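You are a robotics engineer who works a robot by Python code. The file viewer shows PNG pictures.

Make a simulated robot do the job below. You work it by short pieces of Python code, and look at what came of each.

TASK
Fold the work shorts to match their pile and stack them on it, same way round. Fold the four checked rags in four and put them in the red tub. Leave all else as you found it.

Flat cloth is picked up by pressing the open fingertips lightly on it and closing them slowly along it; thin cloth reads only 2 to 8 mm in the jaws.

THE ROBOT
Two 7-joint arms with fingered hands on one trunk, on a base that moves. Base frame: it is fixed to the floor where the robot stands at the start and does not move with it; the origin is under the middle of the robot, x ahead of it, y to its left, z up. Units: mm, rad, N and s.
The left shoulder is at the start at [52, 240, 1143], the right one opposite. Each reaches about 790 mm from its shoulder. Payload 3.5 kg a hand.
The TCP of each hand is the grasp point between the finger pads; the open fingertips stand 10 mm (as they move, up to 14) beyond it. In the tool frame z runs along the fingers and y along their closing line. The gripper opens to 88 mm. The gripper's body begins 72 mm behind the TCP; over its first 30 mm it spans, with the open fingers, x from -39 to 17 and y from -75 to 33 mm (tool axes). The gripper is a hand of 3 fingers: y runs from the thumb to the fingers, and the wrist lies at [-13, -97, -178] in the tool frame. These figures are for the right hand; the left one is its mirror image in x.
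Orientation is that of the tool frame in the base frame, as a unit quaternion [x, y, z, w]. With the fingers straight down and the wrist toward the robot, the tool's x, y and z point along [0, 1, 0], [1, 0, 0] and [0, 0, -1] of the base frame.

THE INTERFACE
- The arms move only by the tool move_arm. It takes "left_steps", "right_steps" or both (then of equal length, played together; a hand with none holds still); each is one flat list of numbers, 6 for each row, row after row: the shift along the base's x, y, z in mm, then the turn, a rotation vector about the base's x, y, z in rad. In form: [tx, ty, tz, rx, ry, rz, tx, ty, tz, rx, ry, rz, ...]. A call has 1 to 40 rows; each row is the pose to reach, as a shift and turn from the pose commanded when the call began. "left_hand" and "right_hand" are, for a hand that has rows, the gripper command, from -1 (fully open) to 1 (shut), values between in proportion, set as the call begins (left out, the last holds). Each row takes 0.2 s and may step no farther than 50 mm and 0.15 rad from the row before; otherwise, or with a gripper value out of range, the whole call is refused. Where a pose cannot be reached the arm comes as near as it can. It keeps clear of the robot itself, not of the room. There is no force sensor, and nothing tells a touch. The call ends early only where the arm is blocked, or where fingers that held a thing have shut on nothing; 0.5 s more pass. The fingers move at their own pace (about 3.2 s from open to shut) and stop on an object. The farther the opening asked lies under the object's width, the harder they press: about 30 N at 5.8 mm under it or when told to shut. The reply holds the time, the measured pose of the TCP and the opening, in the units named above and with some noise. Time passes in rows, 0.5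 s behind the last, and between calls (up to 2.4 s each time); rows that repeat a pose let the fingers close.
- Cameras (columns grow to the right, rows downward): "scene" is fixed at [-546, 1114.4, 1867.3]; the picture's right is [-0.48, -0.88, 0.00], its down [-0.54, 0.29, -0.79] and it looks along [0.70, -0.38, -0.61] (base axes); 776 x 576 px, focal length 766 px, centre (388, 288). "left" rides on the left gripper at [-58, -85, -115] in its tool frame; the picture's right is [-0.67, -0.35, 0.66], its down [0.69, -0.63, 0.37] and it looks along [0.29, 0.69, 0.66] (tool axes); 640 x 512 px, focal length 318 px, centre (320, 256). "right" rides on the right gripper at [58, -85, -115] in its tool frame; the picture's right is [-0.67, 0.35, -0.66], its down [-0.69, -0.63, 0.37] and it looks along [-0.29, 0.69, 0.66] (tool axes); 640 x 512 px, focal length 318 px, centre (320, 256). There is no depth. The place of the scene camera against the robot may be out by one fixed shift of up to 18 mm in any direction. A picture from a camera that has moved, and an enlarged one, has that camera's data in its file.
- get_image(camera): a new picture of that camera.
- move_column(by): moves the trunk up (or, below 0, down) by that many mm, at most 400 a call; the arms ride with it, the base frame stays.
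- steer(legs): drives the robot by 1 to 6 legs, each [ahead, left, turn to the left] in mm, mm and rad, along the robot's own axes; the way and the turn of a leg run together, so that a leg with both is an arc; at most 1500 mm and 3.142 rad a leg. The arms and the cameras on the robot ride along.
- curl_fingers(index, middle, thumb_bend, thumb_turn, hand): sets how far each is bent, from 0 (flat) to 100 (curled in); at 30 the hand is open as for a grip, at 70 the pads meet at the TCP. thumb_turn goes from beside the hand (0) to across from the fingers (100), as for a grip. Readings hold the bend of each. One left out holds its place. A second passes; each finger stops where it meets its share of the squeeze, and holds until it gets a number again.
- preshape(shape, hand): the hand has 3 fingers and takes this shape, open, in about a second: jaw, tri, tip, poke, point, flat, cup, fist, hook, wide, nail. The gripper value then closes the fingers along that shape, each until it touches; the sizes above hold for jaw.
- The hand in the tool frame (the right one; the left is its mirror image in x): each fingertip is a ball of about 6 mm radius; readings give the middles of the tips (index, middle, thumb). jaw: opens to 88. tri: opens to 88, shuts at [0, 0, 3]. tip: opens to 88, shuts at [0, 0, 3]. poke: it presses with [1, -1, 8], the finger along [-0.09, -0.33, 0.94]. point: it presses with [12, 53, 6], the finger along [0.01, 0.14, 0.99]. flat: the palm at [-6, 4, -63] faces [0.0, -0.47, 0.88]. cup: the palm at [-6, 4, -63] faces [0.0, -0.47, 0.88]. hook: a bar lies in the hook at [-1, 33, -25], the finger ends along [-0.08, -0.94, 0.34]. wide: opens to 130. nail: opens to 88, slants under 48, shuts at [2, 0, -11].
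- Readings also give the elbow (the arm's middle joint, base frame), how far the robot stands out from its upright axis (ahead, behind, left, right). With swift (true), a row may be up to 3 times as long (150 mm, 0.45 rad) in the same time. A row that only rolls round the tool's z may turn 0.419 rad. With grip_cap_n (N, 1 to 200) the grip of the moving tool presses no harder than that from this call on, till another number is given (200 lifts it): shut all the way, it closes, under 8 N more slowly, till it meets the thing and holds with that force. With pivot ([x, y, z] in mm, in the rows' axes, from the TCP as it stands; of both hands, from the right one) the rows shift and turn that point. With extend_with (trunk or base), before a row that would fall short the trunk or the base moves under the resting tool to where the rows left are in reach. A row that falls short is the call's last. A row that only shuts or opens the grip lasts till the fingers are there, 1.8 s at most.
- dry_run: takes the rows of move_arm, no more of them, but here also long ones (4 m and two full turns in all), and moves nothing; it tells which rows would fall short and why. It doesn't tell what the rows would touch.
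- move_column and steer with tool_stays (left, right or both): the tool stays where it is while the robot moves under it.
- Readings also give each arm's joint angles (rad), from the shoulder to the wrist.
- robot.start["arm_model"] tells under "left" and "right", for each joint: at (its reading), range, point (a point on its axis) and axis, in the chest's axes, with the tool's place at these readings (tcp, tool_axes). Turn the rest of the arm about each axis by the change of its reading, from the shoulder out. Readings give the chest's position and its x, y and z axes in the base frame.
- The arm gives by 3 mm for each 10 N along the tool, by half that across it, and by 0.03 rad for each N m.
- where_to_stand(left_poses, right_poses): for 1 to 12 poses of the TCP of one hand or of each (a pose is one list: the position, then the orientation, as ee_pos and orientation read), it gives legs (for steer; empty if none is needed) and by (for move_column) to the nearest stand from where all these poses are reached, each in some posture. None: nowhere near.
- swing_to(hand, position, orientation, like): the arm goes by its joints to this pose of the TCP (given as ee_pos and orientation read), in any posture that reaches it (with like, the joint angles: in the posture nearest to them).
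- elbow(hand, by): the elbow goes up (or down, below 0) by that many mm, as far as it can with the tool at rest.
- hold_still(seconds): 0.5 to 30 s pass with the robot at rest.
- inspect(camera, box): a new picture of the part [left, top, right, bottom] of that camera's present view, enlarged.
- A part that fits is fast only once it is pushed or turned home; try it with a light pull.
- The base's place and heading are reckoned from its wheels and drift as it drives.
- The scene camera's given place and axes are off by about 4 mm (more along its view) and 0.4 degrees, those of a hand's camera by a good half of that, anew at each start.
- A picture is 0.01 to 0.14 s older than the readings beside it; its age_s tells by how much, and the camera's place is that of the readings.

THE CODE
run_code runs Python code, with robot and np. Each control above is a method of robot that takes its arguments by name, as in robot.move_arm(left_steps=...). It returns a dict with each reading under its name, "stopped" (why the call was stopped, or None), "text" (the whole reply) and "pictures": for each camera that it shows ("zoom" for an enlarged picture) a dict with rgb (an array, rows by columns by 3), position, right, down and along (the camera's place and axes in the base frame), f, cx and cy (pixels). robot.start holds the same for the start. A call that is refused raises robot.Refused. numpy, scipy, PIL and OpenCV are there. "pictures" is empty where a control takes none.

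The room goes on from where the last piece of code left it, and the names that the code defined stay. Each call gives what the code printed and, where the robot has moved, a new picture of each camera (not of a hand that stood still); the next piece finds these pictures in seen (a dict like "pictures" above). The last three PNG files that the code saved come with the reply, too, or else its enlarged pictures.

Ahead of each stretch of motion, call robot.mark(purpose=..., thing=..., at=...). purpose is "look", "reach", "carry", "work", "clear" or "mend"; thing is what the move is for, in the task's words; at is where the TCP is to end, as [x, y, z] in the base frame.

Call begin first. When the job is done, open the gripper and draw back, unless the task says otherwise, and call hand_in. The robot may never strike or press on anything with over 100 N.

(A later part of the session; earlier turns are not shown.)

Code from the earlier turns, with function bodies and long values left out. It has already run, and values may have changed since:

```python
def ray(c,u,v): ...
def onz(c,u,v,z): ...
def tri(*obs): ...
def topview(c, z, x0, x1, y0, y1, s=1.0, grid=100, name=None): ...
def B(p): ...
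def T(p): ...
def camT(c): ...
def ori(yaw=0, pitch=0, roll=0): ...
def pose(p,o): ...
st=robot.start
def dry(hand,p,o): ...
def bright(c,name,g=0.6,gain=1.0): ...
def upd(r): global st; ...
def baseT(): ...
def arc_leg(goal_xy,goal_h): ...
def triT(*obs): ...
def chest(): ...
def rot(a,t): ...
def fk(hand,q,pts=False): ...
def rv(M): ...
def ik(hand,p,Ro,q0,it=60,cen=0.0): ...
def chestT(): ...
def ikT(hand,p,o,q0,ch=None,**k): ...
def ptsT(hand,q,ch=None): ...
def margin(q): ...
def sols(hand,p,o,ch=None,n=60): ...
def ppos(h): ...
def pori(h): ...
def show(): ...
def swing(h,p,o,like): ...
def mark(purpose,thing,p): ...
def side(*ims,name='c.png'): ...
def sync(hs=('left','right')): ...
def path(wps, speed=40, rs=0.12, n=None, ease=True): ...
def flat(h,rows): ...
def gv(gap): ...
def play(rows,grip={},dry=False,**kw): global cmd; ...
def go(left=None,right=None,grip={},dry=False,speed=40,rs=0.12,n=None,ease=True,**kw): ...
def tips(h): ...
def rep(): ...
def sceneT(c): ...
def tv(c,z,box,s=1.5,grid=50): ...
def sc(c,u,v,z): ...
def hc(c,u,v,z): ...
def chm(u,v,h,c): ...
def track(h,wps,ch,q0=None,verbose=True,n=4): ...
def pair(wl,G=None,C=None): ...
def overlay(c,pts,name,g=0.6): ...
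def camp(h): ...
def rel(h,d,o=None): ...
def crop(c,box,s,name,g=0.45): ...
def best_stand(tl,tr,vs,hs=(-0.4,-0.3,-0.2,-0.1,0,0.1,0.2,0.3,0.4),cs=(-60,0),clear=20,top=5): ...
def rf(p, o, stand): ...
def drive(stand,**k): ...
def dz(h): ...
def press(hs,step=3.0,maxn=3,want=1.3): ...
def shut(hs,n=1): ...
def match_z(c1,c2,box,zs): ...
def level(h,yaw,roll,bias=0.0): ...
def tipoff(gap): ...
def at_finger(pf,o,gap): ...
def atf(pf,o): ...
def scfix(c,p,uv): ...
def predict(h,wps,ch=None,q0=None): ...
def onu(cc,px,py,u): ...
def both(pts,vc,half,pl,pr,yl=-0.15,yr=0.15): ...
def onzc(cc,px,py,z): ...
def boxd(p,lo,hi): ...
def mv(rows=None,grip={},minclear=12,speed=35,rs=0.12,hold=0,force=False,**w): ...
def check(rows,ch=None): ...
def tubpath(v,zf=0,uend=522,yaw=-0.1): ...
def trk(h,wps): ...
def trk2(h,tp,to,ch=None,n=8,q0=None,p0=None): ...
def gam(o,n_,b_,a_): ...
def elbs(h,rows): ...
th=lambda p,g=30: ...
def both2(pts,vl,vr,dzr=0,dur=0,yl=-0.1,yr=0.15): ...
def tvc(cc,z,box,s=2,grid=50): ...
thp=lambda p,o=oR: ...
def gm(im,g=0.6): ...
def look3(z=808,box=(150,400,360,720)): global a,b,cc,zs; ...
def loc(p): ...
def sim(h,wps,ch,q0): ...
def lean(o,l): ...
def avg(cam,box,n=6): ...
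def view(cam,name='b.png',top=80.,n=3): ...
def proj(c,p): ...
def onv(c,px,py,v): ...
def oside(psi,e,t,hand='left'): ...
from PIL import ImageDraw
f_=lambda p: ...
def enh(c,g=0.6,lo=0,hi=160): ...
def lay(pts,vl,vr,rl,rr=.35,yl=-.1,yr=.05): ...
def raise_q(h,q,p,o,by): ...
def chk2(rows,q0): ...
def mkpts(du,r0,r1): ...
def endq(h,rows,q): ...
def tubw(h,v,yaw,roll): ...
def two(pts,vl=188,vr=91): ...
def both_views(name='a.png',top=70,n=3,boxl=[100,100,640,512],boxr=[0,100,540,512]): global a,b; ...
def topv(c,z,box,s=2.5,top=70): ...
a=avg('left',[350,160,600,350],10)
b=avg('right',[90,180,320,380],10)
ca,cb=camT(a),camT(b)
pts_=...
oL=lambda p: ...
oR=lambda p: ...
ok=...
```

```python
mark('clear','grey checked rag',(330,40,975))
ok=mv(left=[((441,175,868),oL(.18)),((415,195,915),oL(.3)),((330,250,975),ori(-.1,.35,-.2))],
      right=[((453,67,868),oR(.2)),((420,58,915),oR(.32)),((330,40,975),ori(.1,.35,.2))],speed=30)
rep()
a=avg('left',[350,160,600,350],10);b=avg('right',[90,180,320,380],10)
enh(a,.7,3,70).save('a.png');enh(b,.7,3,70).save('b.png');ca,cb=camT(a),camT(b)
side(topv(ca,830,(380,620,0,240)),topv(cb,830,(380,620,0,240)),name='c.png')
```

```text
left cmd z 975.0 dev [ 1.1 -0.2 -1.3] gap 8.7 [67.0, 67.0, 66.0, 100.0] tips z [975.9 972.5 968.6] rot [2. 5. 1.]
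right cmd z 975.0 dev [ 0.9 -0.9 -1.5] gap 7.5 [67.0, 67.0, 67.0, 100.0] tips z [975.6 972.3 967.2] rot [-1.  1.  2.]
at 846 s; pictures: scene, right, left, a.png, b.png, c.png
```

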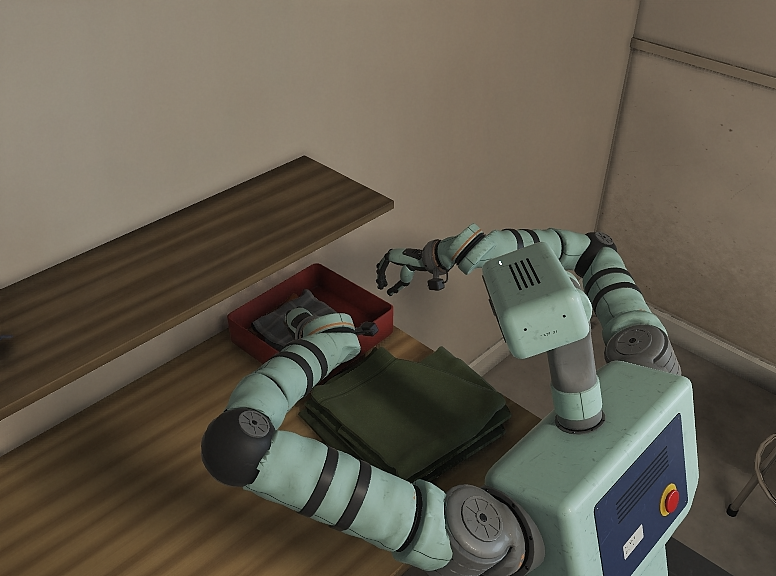

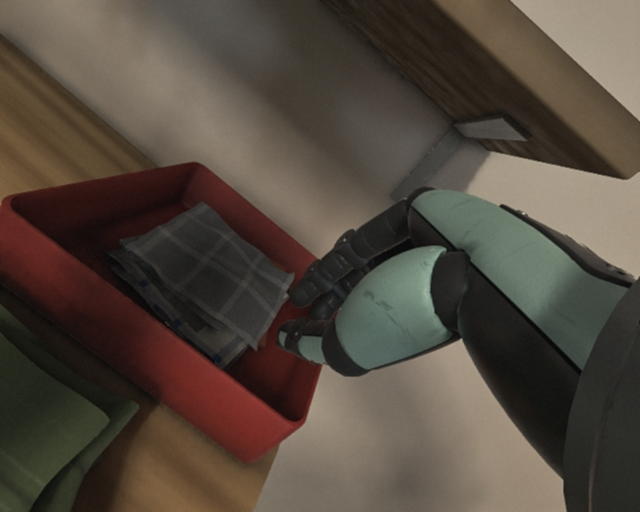

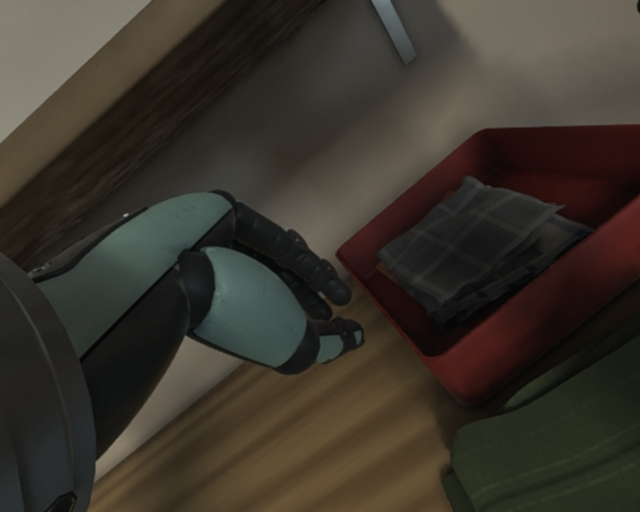

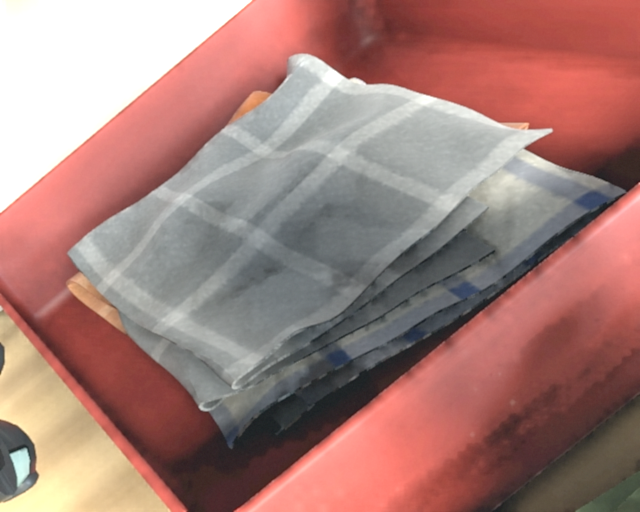

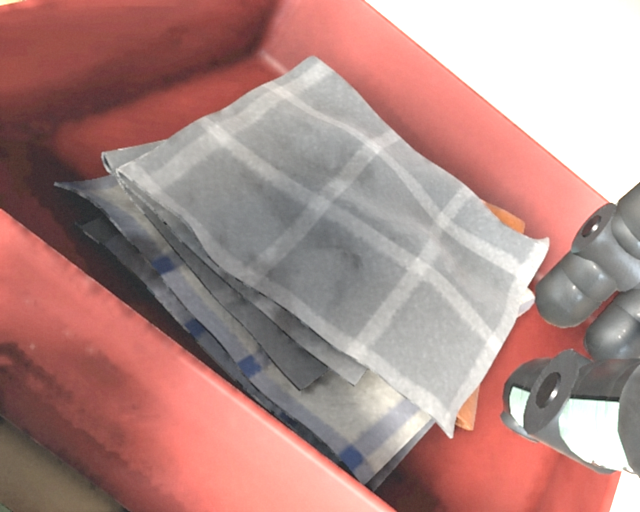

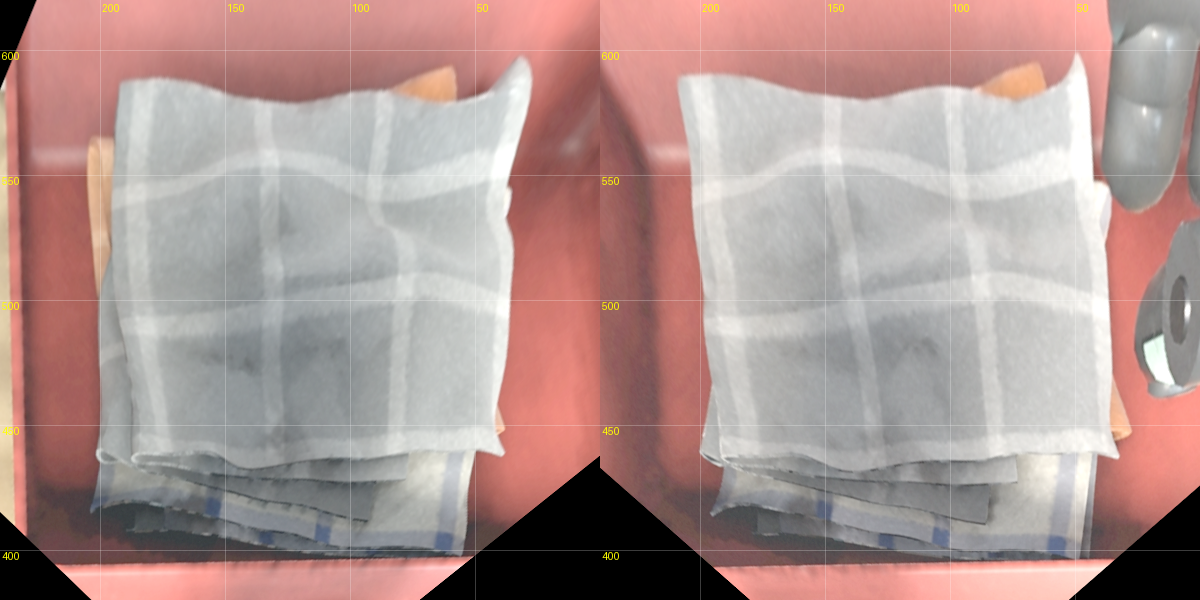

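```python
mark('reach','blue checked rag',(470,720,1160))
ok=mv(left=[((275,290,1030),ori(-.1,.5,-.15)),((270,330,1130),ori(-.05,.75,0))],right=[((280,55,1000),ori(.1,.35,.2)),((240,90,1090),ori(.25,.5,.2))],grip={'left':gv(36),'right':gv(36)})
if ok:
    r=upd(robot.move_column(by=118));sync();print(r.get('stopped'),chestT()[0].round(),ppos('left').round(),ppos('right').round())
    r=drive((-280,525,0));print(r.get('stopped'),chestT()[0].round(),ppos('left').round(),ppos('right').round())
    rep()
```

```text
None [-259.  172. 1149.] [ 273.  330. 1245.] [ 243.   90. 1204.]
None [-263.  521. 1149.] [ 268.  680. 1247.] [ 238.  439. 1207.]
left cmd z 1246.7 dev [0. 0. 0.] gap 35.4 [54.0, 53.0, 54.0, 100.0] tips z [1260.7 1260.8 1229.9] rot [0. 0. 0.]
right cmd z 1206.7 dev [0. 0. 0.] gap 34.8 [54.0, 54.0, 55.0, 100.0] tips z [1216.3 1214.2 1192.1] rot [0. 0. 0.]
at 853 s; pictures: scene, right, left
```

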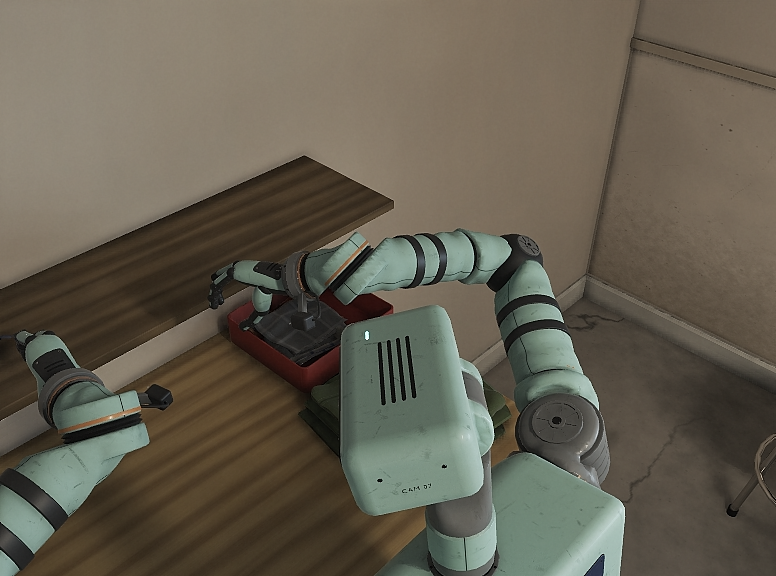

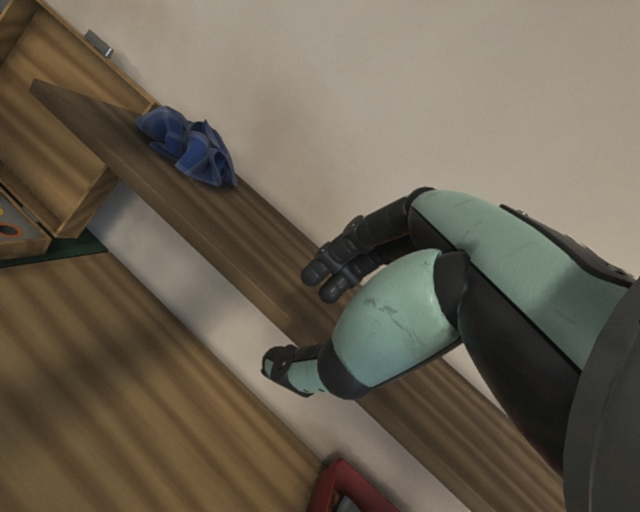

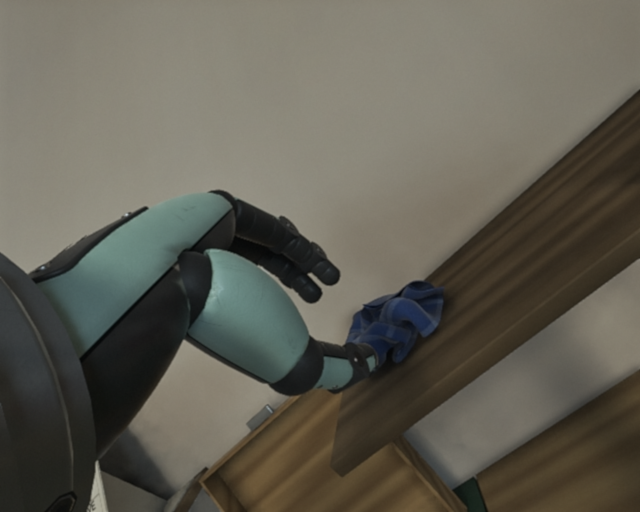

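```python
a=avg('left',[335,270,455,380],8);b=avg('right',[125,95,250,195],8)
ca,cb=camT(a),camT(b)
def upright(c,name,top=130,s=1.0):
    # rotate so that world up is up
    up=np.array([0,0,1.]);ang=np.degrees(np.arctan2(up@c['right'],-(up@c['down'])))
    I=enh(c,.7,5,top);I.save(name);return ang
print(upright(ca,'a.png'),upright(cb,'b.png'))
print(ca['position'].round(),cb['position'].round())
```

```text
-45.749636776164564 39.827784695508875
[ 124.  628. 1274.] [ 100.  440. 1275.]
at 853 s; pictures: a.png, b.png
```

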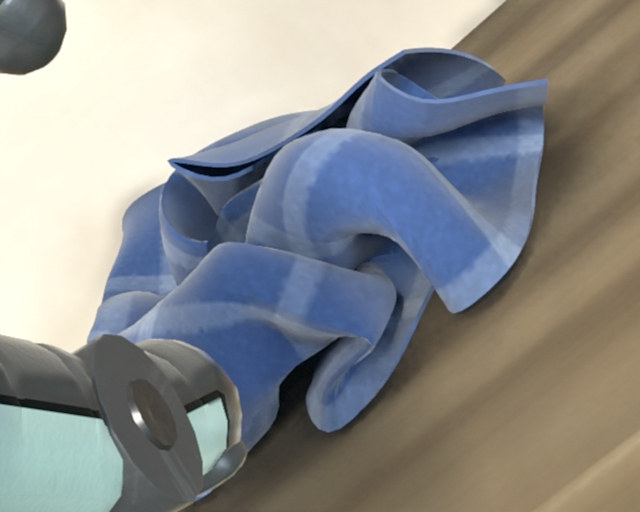

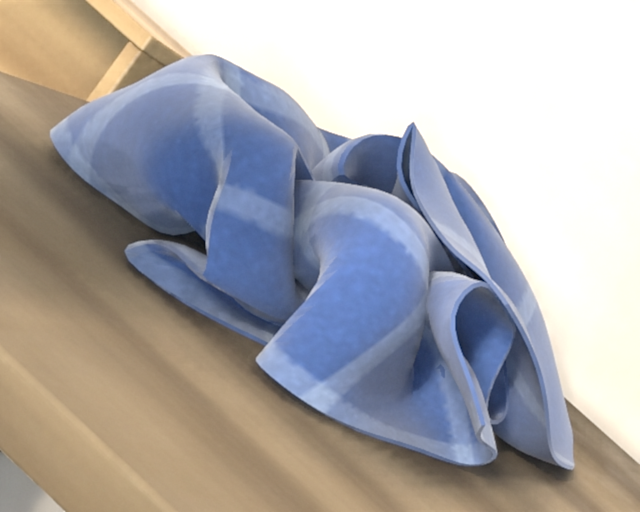

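```python
pts_=dict(tip=((547,81),(480,434)),tipb=((544,105),(497,455)),top=((170,160),(413,123)),low=((452,313),(258,362)),stripe=((512,252),(318,405)),loop=((380,70),(470,280)),backend=((505,82),(572,468)),backtop=((410,50),(490,283)),lip=((325,432),(126,250)))
for k,(p1,p2) in pts_.items():print(k,tri((ca,*p1),(cb,*p2)))
a2=avg('left',[395,275,450,330],10);b2=avg('right',[200,135,245,192],10)
enh(a2,.7,5,130).save('a.png');enh(b2,.7,5,130).save('b.png')
```

```text
tip (array([ 475.6,  642.2, 1148.3]), [0.4, 0.4])
tipb (array([ 499. ,  647.8, 1137.6]), [1.1, 1.1])
top (array([ 515.9,  729.9, 1187.6]), [1.4, 1.4])
low (array([ 461.2,  694.7, 1127.6]), [0.3, 0.3])
stripe (array([ 460.9,  674.6, 1129.8]), [0.4, 0.4])
loop (array([ 477.6,  667.8, 1176.3]), [0.1, 0.1])
backend (array([ 552.7,  653.7, 1131.2]), [2.0, 2.0])
backtop (array([ 469.8,  658.6, 1179.2]), [1.7, 1.7])
lip (array([ 451.9,  734.1, 1129.7]), [0.6, 0.6])
at 853 s; pictures: a.png, b.png
```

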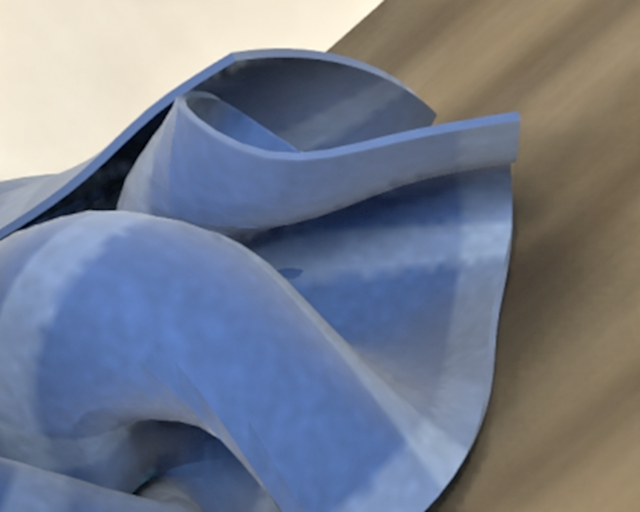

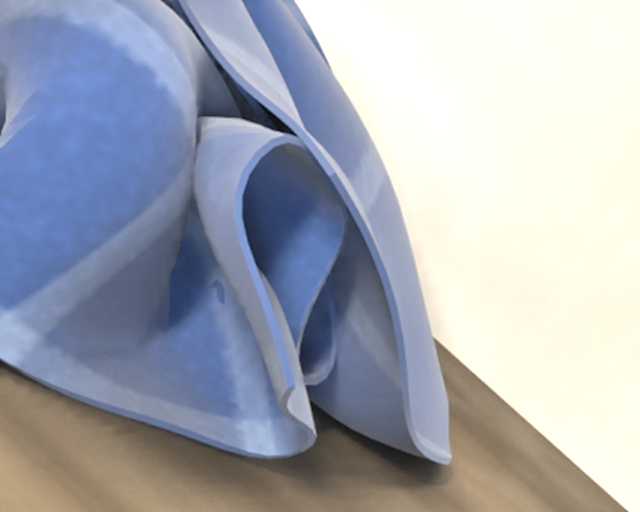

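```python
ca2,cb2=camT(a2),camT(b2)
mark('reach','blue checked rag corner',(484,652,1152))
ok=mv(left=[((415,660,1205),ori(-.15,.75,0))],grip={'left':gv(30)})
rep()
a3=avg('left',[280,220,480,420],8);ca3=camT(a3);I=enh(a3,.7,5,130);d=ImageDraw.Draw(I)
x,y=proj(ca3,(475.6,642.2,1148.3));d.ellipse([x-3,y-3,x+3,y+3],fill='red');I.save('a.png')
```

```text
left cmd z 1205.0 dev [-0.4 -1.3 -0.1] gap 30.6 [57.0, 57.0, 57.0, 100.0] tips z [1217.3 1216.2 1187.9] rot [0. 2. 7.]
right cmd z 1206.7 dev [-0.3 -1.6  0.1] gap 34.8 [54.0, 54.0, 55.0, 100.0] tips z [1216.5 1214.3 1192.1] rot [3. 0. 1.]
at 854 s; pictures: scene, left, a.png
```

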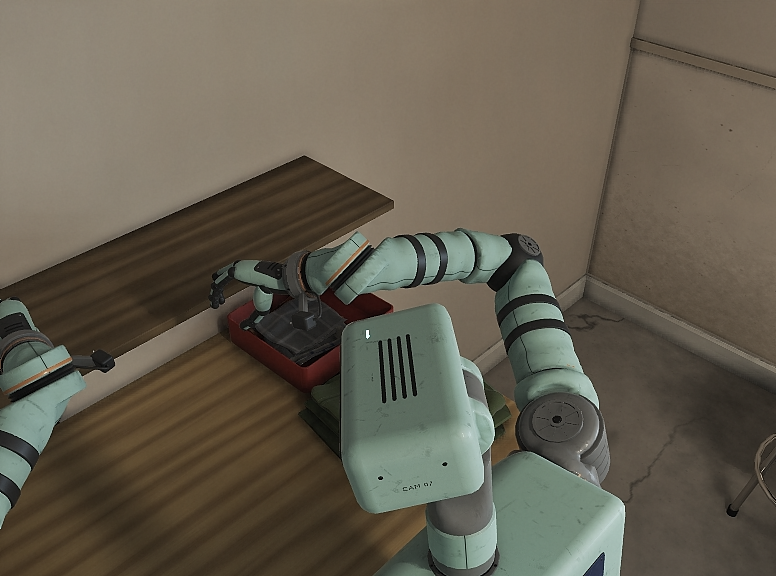

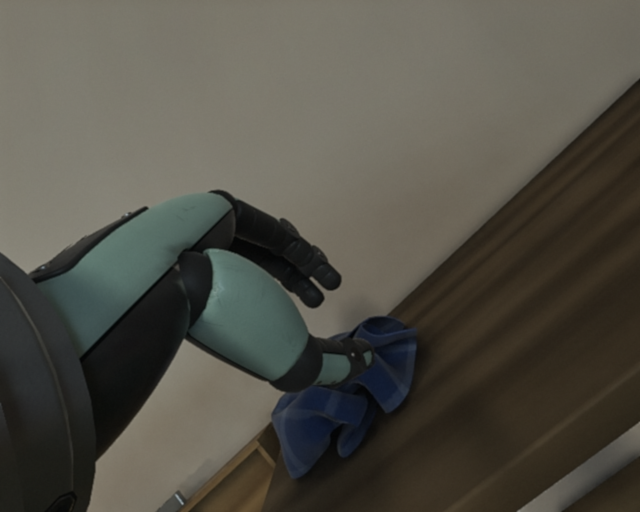

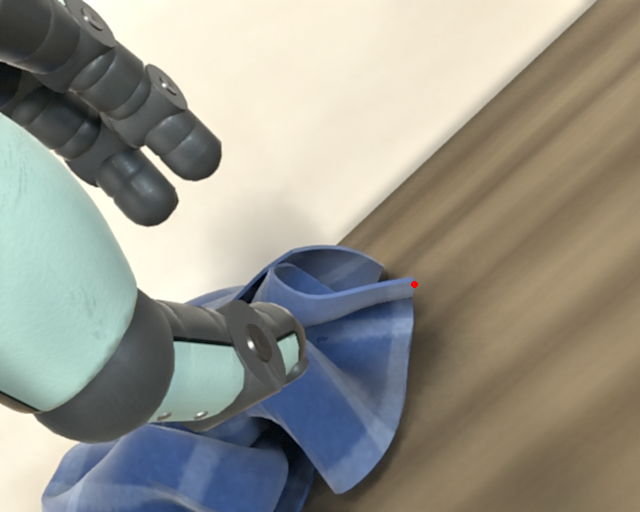

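```python
def curve3(c1,pts,c2,poly,t0=150,t1=700):
    poly=np.array(poly,float);S=np.concatenate([np.linspace(poly[i],poly[i+1],40) for i in range(len(poly)-1)]);out=[]
    for px,py in pts:
        o,d=ray(c1,px,py);ts=np.arange(t0,t1,.5);P=o+ts[:,None]*d
        Q=np.array([proj(c2,p) for p in P]);D=np.linalg.norm(Q[:,None]-S[None],axis=2).min(1);i=D.argmin();out.append((P[i].round(0),round(D[i],1)))
    return out
print('B');[print(x) for x in curve3(cb2,[(291,388),(286,408),(308,423),(316,440),(295,455),(250,457),(180,440),(100,410),(10,365)],ca2,[(519,115),(517,160),(512,165),(510,240),(497,330),(490,400),(465,470),(430,510)],380,520)]
print('A');[print(x) for x in curve3(ca2,[(515,117),(440,128),(370,143),(300,155),(240,145),(195,120),(183,98)],cb2,[(291,388),(275,335),(262,295),(245,250),(240,205),(250,165),(280,140),(300,140)],300,450)]
print('outer');[print(x) for x in curve3(ca2,[(435,115),(400,80),(340,55),(280,48),(235,55),(180,100),(100,160)],cb2,[(450,460),(415,455),(405,400),(398,310),(375,240),(340,180),(300,130),(240,75),(185,10)],300,500)]
```

```text
B
(array([ 474.,  642., 1151.]), np.float64(11.0))
(array([ 479.,  644., 1146.]), np.float64(0.4))
(array([ 486.,  643., 1144.]), np.float64(0.5))
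(array([ 493.,  645., 1141.]), np.float64(0.6))
(array([ 500.,  650., 1134.]), np.float64(0.5))
(array([ 498.,  655., 1130.]), np.float64(0.8))
(array([ 489.,  661., 1127.]), np.float64(0.5))
(array([ 474.,  665., 1128.]), np.float64(0.1))
(array([ 457.,  670., 1131.]), np.float64(0.5))
A
(array([ 475.,  643., 1149.]), np.float64(7.6))
(array([ 479.,  650., 1153.]), np.float64(0.7))
(array([ 480.,  657., 1156.]), np.float64(0.5))
(array([ 480.,  664., 1161.]), np.float64(0.5))
(array([ 480.,  668., 1167.]), np.float64(0.5))
(array([ 482.,  670., 1172.]), np.float64(0.7))
(array([ 483.,  669., 1175.]), np.float64(0.1))
outer
(array([ 540.,  653., 1134.]), np.float64(4.4))
(array([ 524.,  652., 1146.]), np.float64(0.2))
(array([ 515.,  654., 1156.]), np.float64(0.8))
(array([ 508.,  658., 1164.]), np.float64(0.4))
(array([ 505.,  663., 1168.]), np.float64(0.5))
(array([ 524.,  674., 1163.]), np.float64(0.3))
(array([ 550.,  692., 1157.]), np.float64(0.3))
at 854 s; pictures: none, as the robot has not moved
```

```python
Gb=np.array([490,655,1149.])
for yw,p,rl in ((0,.85,.6),(.15,.85,.55),(0,.85,.8),(.1,.9,.7)):
    og=ori(yw,p,rl)
    for c in (0,-40):
        print(yw,p,rl,c);sim('right',[((330,560,1200),ori(yw,.7,.4)),(Gb+[-45,-10,10],og),(Gb,og)],None if c==0 else chm(-280,521,0,c),st['right_joint angles'])
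```

```text
0 0.85 0.6 0
[ 330.  560. 1200.] err 0.1 0.0 q4 1.75 marg 0.76 elb [  88.  212. 1175.] (136, 'knuckle', 'shelf')
[ 445.  645. 1159.] err 0.0 0.0 q4 0.99 marg 0.69 elb [  94.  315. 1140.] (33, 'palm', 'shelf')
[ 490.  655. 1149.] err 0.1 0.0 q4 0.37 marg 0.33 elb [  75.  395. 1160.] (17, 'wrist', 'shelf')
0 0.85 0.6 -40
[ 330.  560. 1200.] err 0.0 0.0 q4 1.76 marg 0.75 elb [ 103.  215. 1159.] (136, 'knuckle', 'shelf')
[ 445.  645. 1159.] err 0.0 0.0 q4 1.1 marg 0.78 elb [ 114.  305. 1115.] (33, 'palm', 'shelf')
[ 490.  655. 1149.] err 0.0 0.0 q4 0.67 marg 0.63 elb [ 106.  358. 1129.] (17, 'wrist', 'shelf')
0.15 0.85 0.55 0
[ 330.  560. 1200.] err 0.0 0.0 q4 1.74 marg 0.77 elb [  84.  197. 1161.] (135, 'knuckle', 'shelf')
[ 445.  645. 1159.] err 0.0 0.0 q4 0.95 marg 0.69 elb [  94.  311. 1134.] (35, 'palm', 'shelf')
[ 490.  655. 1149.] err 2.4 0.002 q4 0.2 marg 0.16 elb [  70.  408. 1169.] (12, 'wrist', 'shelf')
0.15 0.85 0.55 -40
[ 330.  560. 1200.] err 0.0 0.0 q4 1.76 marg 0.76 elb [ 101.  200. 1141.] (135, 'knuckle', 'shelf')
[ 445.  645. 1159.] err 0.0 0.0 q4 1.07 marg 0.78 elb [ 114.  302. 1107.] (35, 'palm', 'shelf')
[ 490.  655. 1149.] err 0.0 0.0 q4 0.6 marg 0.57 elb [ 106.  357. 1135.] (10, 'wrist', 'shelf')
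0 0.85 0.8 0
[ 330.  560. 1200.] err 0.1 0.0 q4 1.75 marg 0.76 elb [  88.  212. 1175.] (136, 'knuckle', 'shelf')
[ 445.  645. 1159.] err 0.0 0.0 q4 0.94 marg 0.69 elb [  93.  308. 1121.] (25, 'palm', 'shelf')
[ 490.  655. 1149.] err 4.1 0.003 q4 0.2 marg 0.17 elb [  72.  403. 1157.] (-5, 'wrist', 'shelf')
0 0.85 0.8 -40
[ 330.  560. 1200.] err 0.0 0.0 q4 1.76 marg 0.75 elb [ 103.  215. 1159.] (136, 'knuckle', 'shelf')
[ 445.  645. 1159.] err 0.0 0.0 q4 1.07 marg 0.79 elb [ 114.  295. 1097.] (25, 'palm', 'shelf')
[ 490.  655. 1149.] err 0.1 0.0 q4 0.6 marg 0.57 elb [ 107.  353. 1119.] (-8, 'wrist', 'shelf')
0.1 0.9 0.7 0
[ 330.  560. 1200.] err 0.1 0.0 q4 1.75 marg 0.77 elb [  86.  201. 1165.] (135, 'knuckle', 'shelf')
[ 445.  645. 1159.] err 0.0 0.0 q4 0.93 marg 0.68 elb [  92.  310. 1117.] (26, 'palm', 'shelf')
[ 490.  655. 1149.] err 8.0 0.003 q4 0.3 marg 0.27 elb [  77.  390. 1146.] (-7, 'wrist', 'shelf')
0.1 0.9 0.7 -40
[ 330.  560. 1200.] err 0.0 0.0 q4 1.76 marg 0.75 elb [ 102.  204. 1147.] (135, 'knuckle', 'shelf')
[ 445.  645. 1159.] err 0.0 0.0 q4 1.06 marg 0.78 elb [ 114.  296. 1093.] (26, 'palm', 'shelf')
[ 490.  655. 1149.] err 0.0 0.0 q4 0.58 marg 0.54 elb [ 107.  354. 1122.] (-10, 'wrist', 'shelf')
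at 854 s; pictures: none, as the robot has not moved
```

```python
og=ori(-.05,.82,.5)
mark('reach','blue checked rag corner',Gb)
ok=mv(left=[((310,730,1225),ori(-.15,.7,0)),((255,750,1215),ori(-.15,.7,0))],right=[((340,545,1200),ori(0,.7,.35)),(Gb+[-42,-8,8],og)],grip={'right':gv(22)})
rep();print(tips('right').round())
b=avg('right',[170,220,400,420],6);cb=camT(b);I=enh(b,.7,5,130);d=ImageDraw.Draw(I)
for p,col in (((475.6,642.2,1148.3),'red'),((480,657,1156),'yellow'),((493,645,1141),'cyan'),((508,658,1164),'green'),(Gb,'white')):
    x,y=proj(cb,p);d.ellipse([x-3,y-3,x+3,y+3],fill=col)
I.save('a.png')
a=avg('left',[360,200,520,360],6);ca=camT(a);enh(a,.7,5,130).save('b.png')
```

```text
left cmd z 1215.0 dev [-0.3 -1.8  0. ] gap 30.6 [57.0, 57.0, 57.0, 100.0] tips z [1226.5 1225.5 1198.7] rot [6. 0. 2.]
right cmd z 1157.0 dev [ 0.3 -1.3 -0.7] gap 20.4 [60.0, 60.0, 61.0, 100.0] tips z [1169.  1163.8 1142. ] rot [-4. -1. -2.]
[[ 460.  651. 1169.]
 [ 464.  639. 1164.]
 [ 438.  648. 1142.]]
at 858 s; pictures: scene, right, left, a.png, b.png
```

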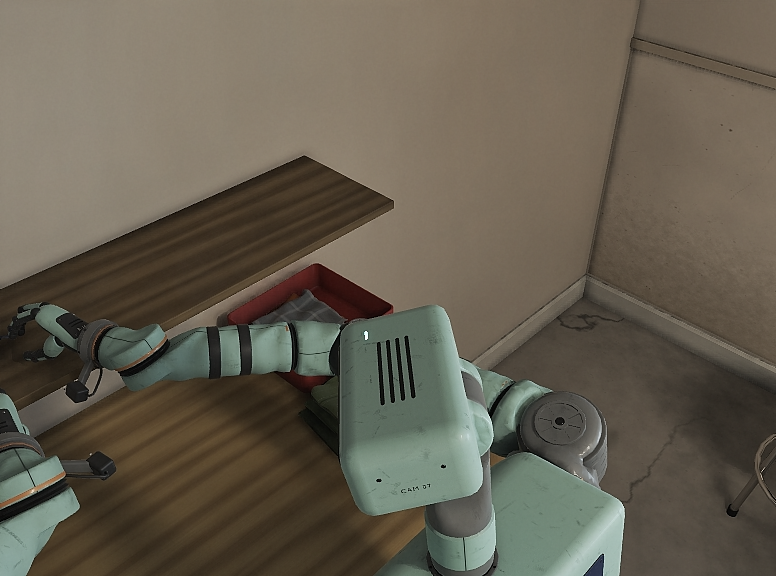

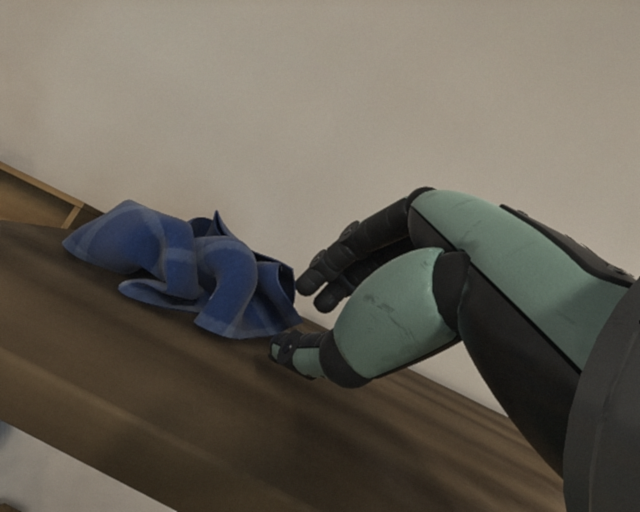

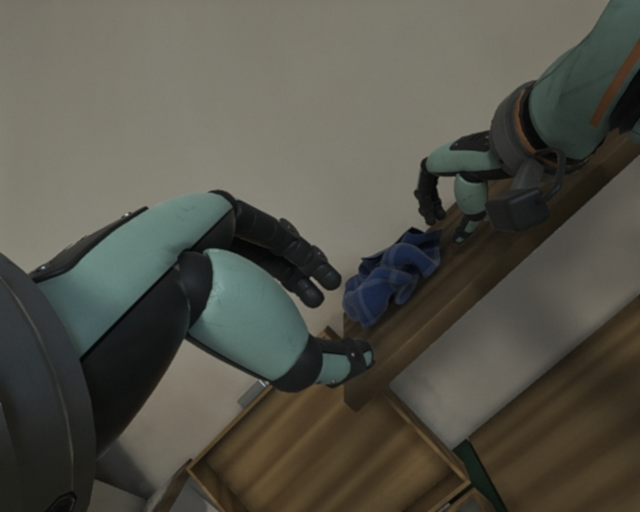

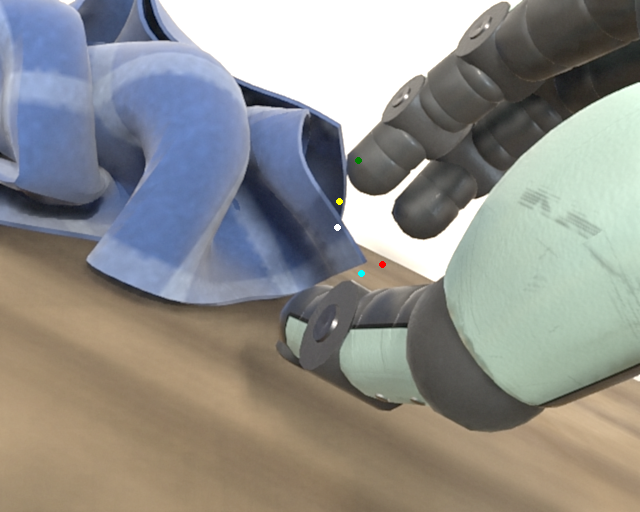

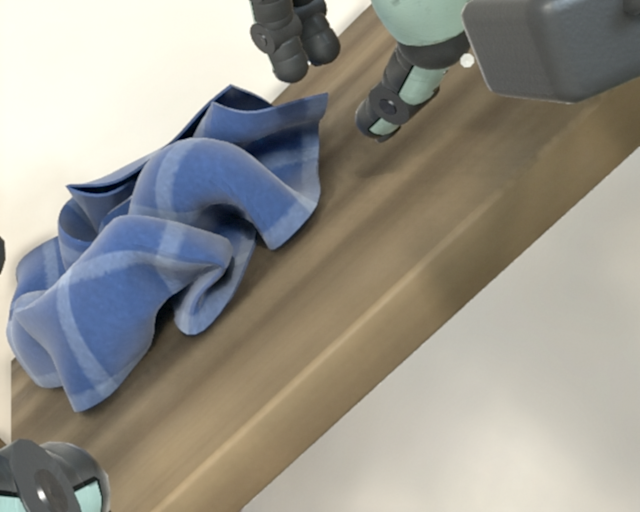

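```python
print(tri((ca,328,94),(cb,367,263)),tri((ca3,414,280),(cb,367,263)),tri((ca3,414,280),(cb,367,263),(ca,328,94),(ca2,519,115),(cb2,291,388)))
print('loop',tri((ca,213,103),(cb,308,110)))
print('thumb proj in left',proj(ca,tips('right')[2]),'index',proj(ca,tips('right')[0]))
print('thumb proj in right',proj(cb,tips('right')[2]),'index',proj(cb,tips('right')[0]))
[print(x) for x in curve3(cb,[(365,262),(345,235),(325,200),(305,165),(302,135),(308,112)],ca,[(328,94),(290,103),(255,110),(230,108),(213,103)],120,260)]
```

```text
(array([ 473.7,  645.4, 1147.8]), [0.3, 0.3]) (array([ 492.7,  644.1, 1143.3]), [1.1, 1.1]) (array([ 479.3,  643.7, 1147.4]), [1.9, 1.9, 1.0, 1.5, 1.8])
loop (array([ 490.2,  673.4, 1171.3]), [0.3, 0.3])
thumb proj in left (np.float64(372.27857681463365), np.float64(119.37813169296001)) index (np.float64(284.52027534216825), np.float64(66.54596435866927))
thumb proj in right (np.float64(330.3234712561811), np.float64(324.1138547799632)) index (np.float64(384.4664809552039), np.float64(166.8933489890748))
(array([ 472.,  646., 1148.]), np.float64(2.6))
(array([ 438.,  652., 1157.]), np.float64(3.0))
(array([ 415.,  657., 1164.]), np.float64(1.3))
(array([ 414.,  662., 1168.]), np.float64(0.8))
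(array([ 467.,  670., 1167.]), np.float64(0.1))
(array([ 486.,  673., 1171.]), np.float64(0.1))
at 858 s; pictures: none, as the robot has not moved
```

```python
Gb=np.array([490,657,1151.])
ok=mv(right=[(Gb+[-18,-2,1],og),(Gb,og)],speed=16,minclear=12)
rep();print(tips('right').round())
if ok:
    b=avg('right',[200,230,400,410],3);a=avg('left',[380,190,490,290],3);side(enh(a,.7,5,130),enh(b,.7,5,130),name='a.png')
    shut(['right']);print(np.array(st['right_fingertips']))
    b=avg('right',[200,230,400,410],3);a=avg('left',[380,190,490,290],3);side(enh(a,.7,5,130),enh(b,.7,5,130),name='b.png')
```

```text
left cmd z 1215.0 dev [-0.2 -1.5  0.1] gap 30.6 [57.0, 57.0, 57.0, 100.0] tips z [1226.6 1225.7 1198.8] rot [ 4. -1. -0.]
right cmd z 1151.0 dev [ 1.7 -0.8 -1.1] gap 20.4 [60.0, 60.0, 61.0, 100.0] tips z [1162.6 1157.4 1135.6] rot [-4. -1. -3.]
[[ 504.  662. 1163.]
 [ 508.  650. 1157.]
 [ 482.  658. 1136.]]
[[  6.1   2.4   2.8]
 [-10.1  -0.3   2.5]
 [  0.1  -1.8   2.7]]
at 861 s; pictures: scene, right, a.png, b.png
```

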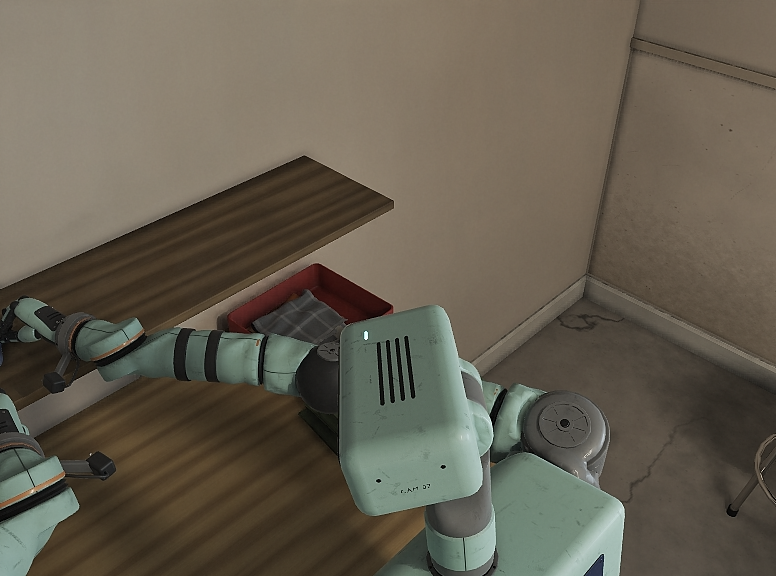

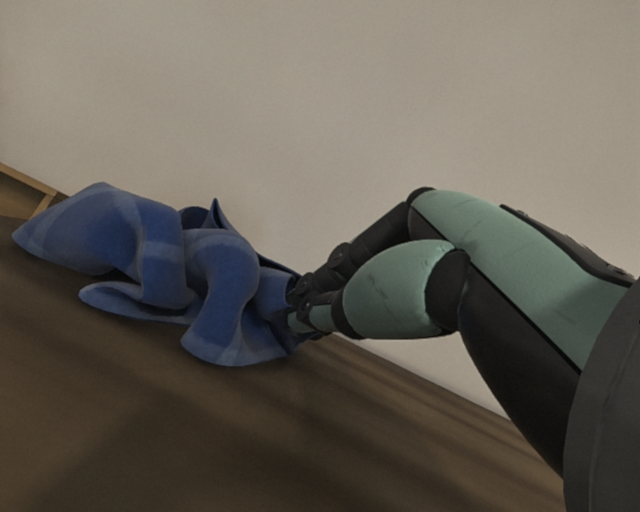

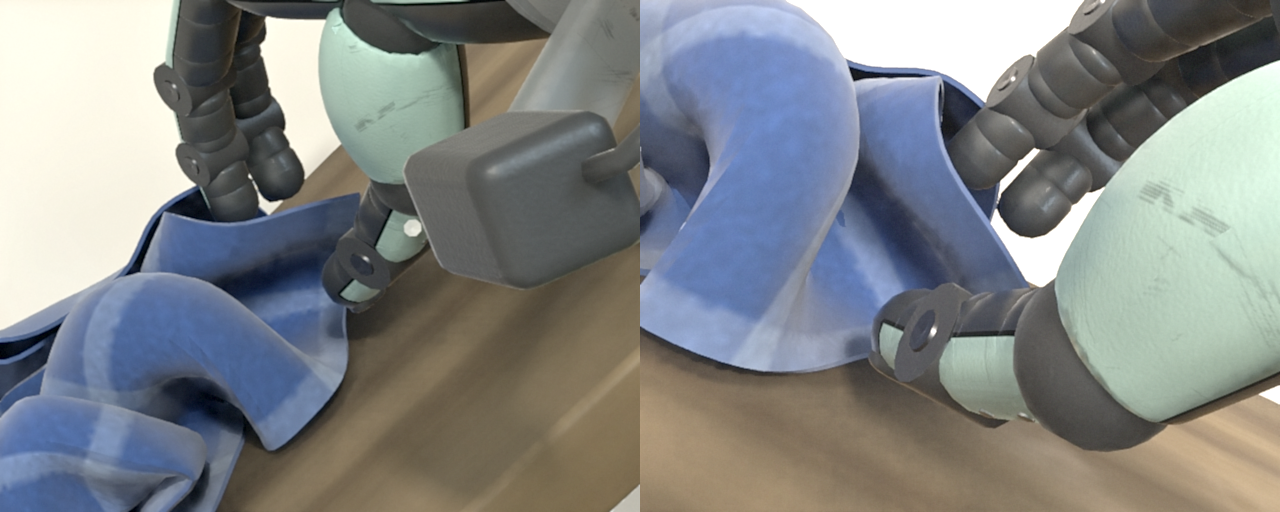

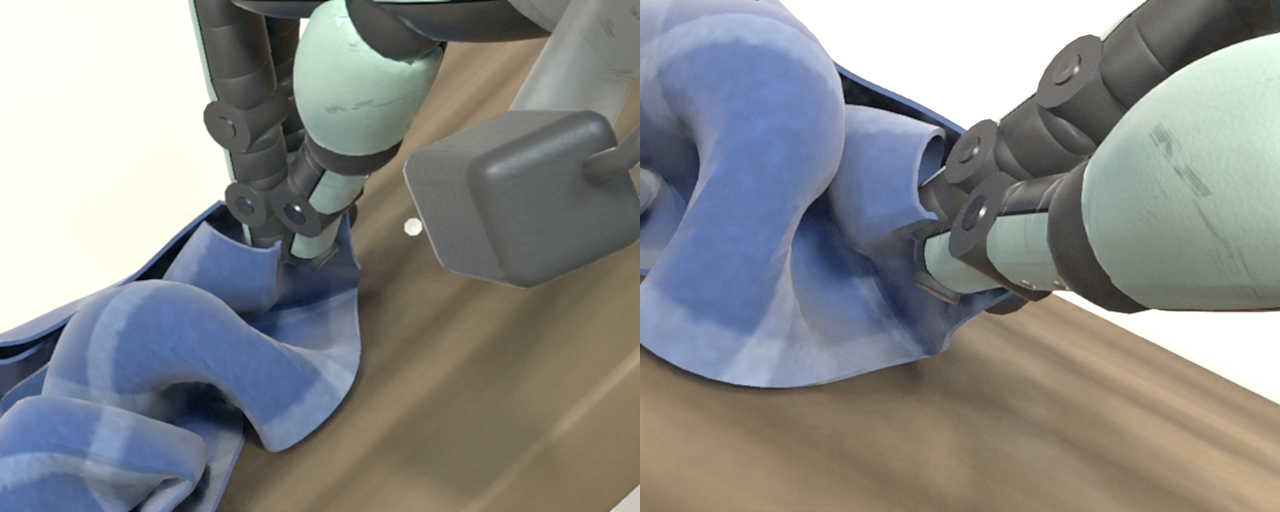

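```python
mark('carry','blue checked rag',(272,475,1364))
ok=mv(right=[((480,650,1185),og),((430,610,1280),ori(0,.7,.4))],speed=25)
rep();print(np.array(st['right_fingertips']))
```

```text
left cmd z 1215.0 dev [-0.3 -1.5  0.1] gap 30.6 [57.0, 57.0, 57.0, 100.0] tips z [1226.6 1225.7 1198.8] rot [ 4. -1. -0.]
right cmd z 1280.0 dev [-0.3 -1.4  0. ] gap 0.0 [70.0, 72.0, 70.0, 100.0] tips z [1281.4 1276.3 1277. ] rot [-3. -0. -1.]
[[ 6.1  2.4  2.8]
 [-9.   0.5  1.9]
 [ 0.1 -1.8  2.7]]
at 864 s; pictures: scene, right
```

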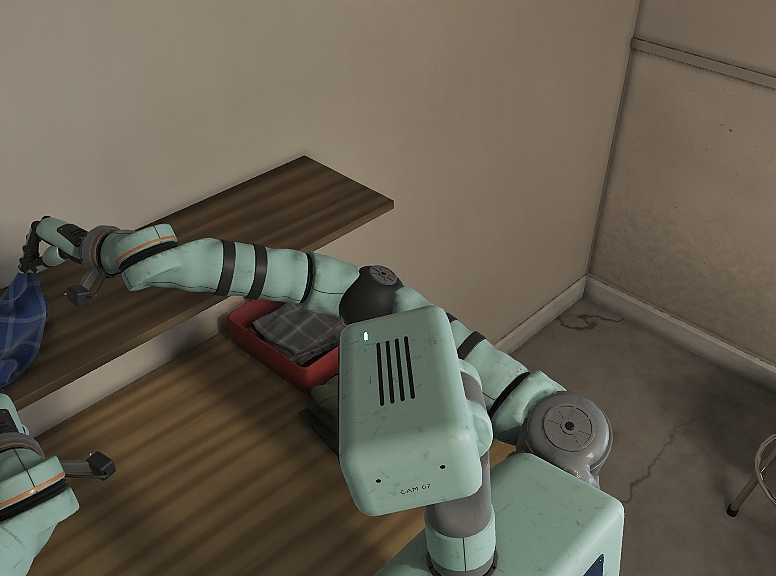

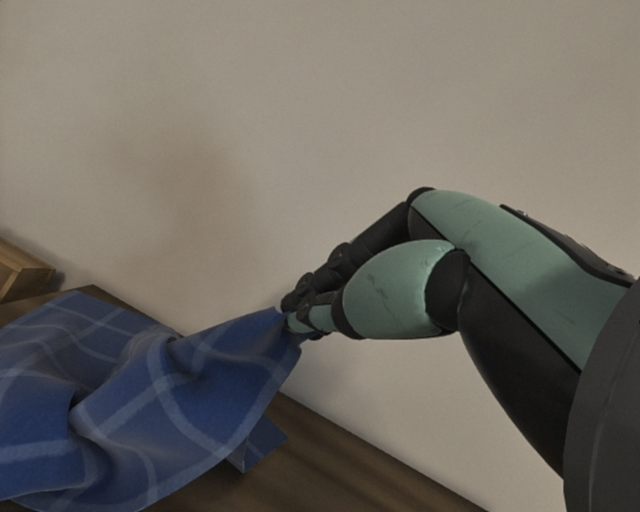

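```python
ok=mv(right=[((380,570,1350),ori(0,.55,.3)),((305,510,1385),ori(0,.4,.2)),((255,470,1350),ori(0,.25,.1))],
      left=[((225,745,1190),ori(-.05,.6,-.2)),((190,715,1140),ori(.15,.45,-.5)),((175,660,1105),ori(.3,.35,-.7))],speed=24,grip={'left':gv(32)})
robot.hold_still(seconds=1.0)
rep();print(np.array(st['right_fingertips']))
zs=avg('scene',[60,230,330,520],4);enh(zs,.7,5,130).save('a.png')
a=avg('left',[0,0,640,512],3);enh(a,.7,5,130).save('b.png')
```

```text
[(185, 'right', 'palm', 'shelf', 0), (180, 'left', 'knuckle', 'shelf', 9)] left hand would fall short: row 11, 12, 13 (row 11: joint 4 at its end (1 is at the shoulder); short by 8.0 mm and 0.017 rad; another posture of the arm reaches the last pose; with extend_with the robot looks for a place from which the rows are in reach)
left  {'right': (array([ 2.14,  0.79, -0.92,  1.41,  1.94, -2.09,  1.76]), array([  40.,  218., 1330.])), 'left': (array([ 1.33,  1.51, -0.98,  2.51,  0.95, -1.35,  2.55]), array([ -62., 1018., 1204.]))}
NOT MOVED
left cmd z 1215.0 dev [-0.3 -1.5  0.1] gap 30.6 [57.0, 57.0, 57.0, 100.0] tips z [1226.6 1225.7 1198.8] rot [ 4. -1. -0.]
right cmd z 1280.0 dev [-0.3 -1.4  0. ] gap 0.0 [70.0, 72.0, 70.0, 100.0] tips z [1281.4 1276.3 1277. ] rot [-3. -0. -1.]
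[[ 6.1  2.4  2.8]
 [-9.   0.5  1.9]
 [ 0.1 -1.8  2.7]]
at 865 s; pictures: scene, a.png, b.png
```

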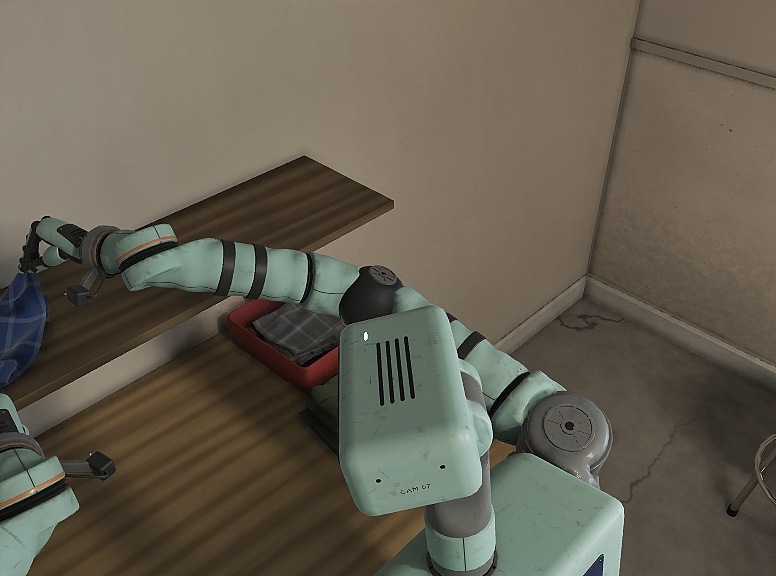

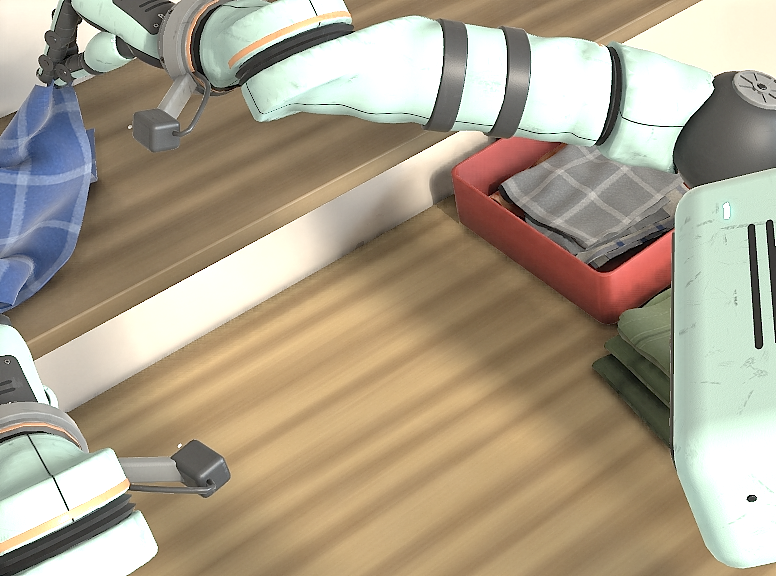

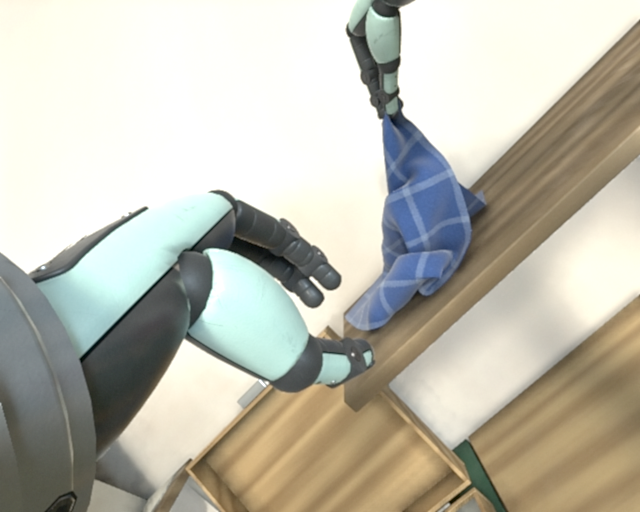

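```python
ok=mv(right=[((380,570,1350),ori(0,.55,.3)),((305,510,1385),ori(0,.4,.2)),((255,470,1350),ori(0,.25,.1))],
      left=[((245,745,1190),ori(-.05,.6,-.2)),((225,715,1140),ori(.15,.45,-.5)),((205,665,1105),ori(.3,.35,-.7))],speed=24,grip={'left':gv(32)})
if ok:
    robot.hold_still(seconds=1.0)
    rep();print(np.array(st['right_fingertips']))
    zs=avg('scene',[60,230,330,520],4);enh(zs,.7,5,130).save('a.png')
    a=avg('left',[0,0,640,512],3);enh(a,.7,5,130).save('b.png')
```

```text
left cmd z 1105.0 dev [-0.8 -1.3  0.5] gap 33.0 [56.0, 55.0, 55.0, 100.0] tips z [1114.1 1105.6 1096.3] rot [-2. -2. -3.]
right cmd z 1350.0 dev [-0.3 -1.7  0.2] gap 0.0 [70.0, 72.0, 70.0, 100.0] tips z [1348.7 1347.6 1347.2] rot [-3. -1.  2.]
[[ 6.1  2.4  2.8]
 [-9.   0.5  1.9]
 [ 0.1 -1.8  2.7]]
at 874 s; pictures: scene, right, left, a.png, b.png
```

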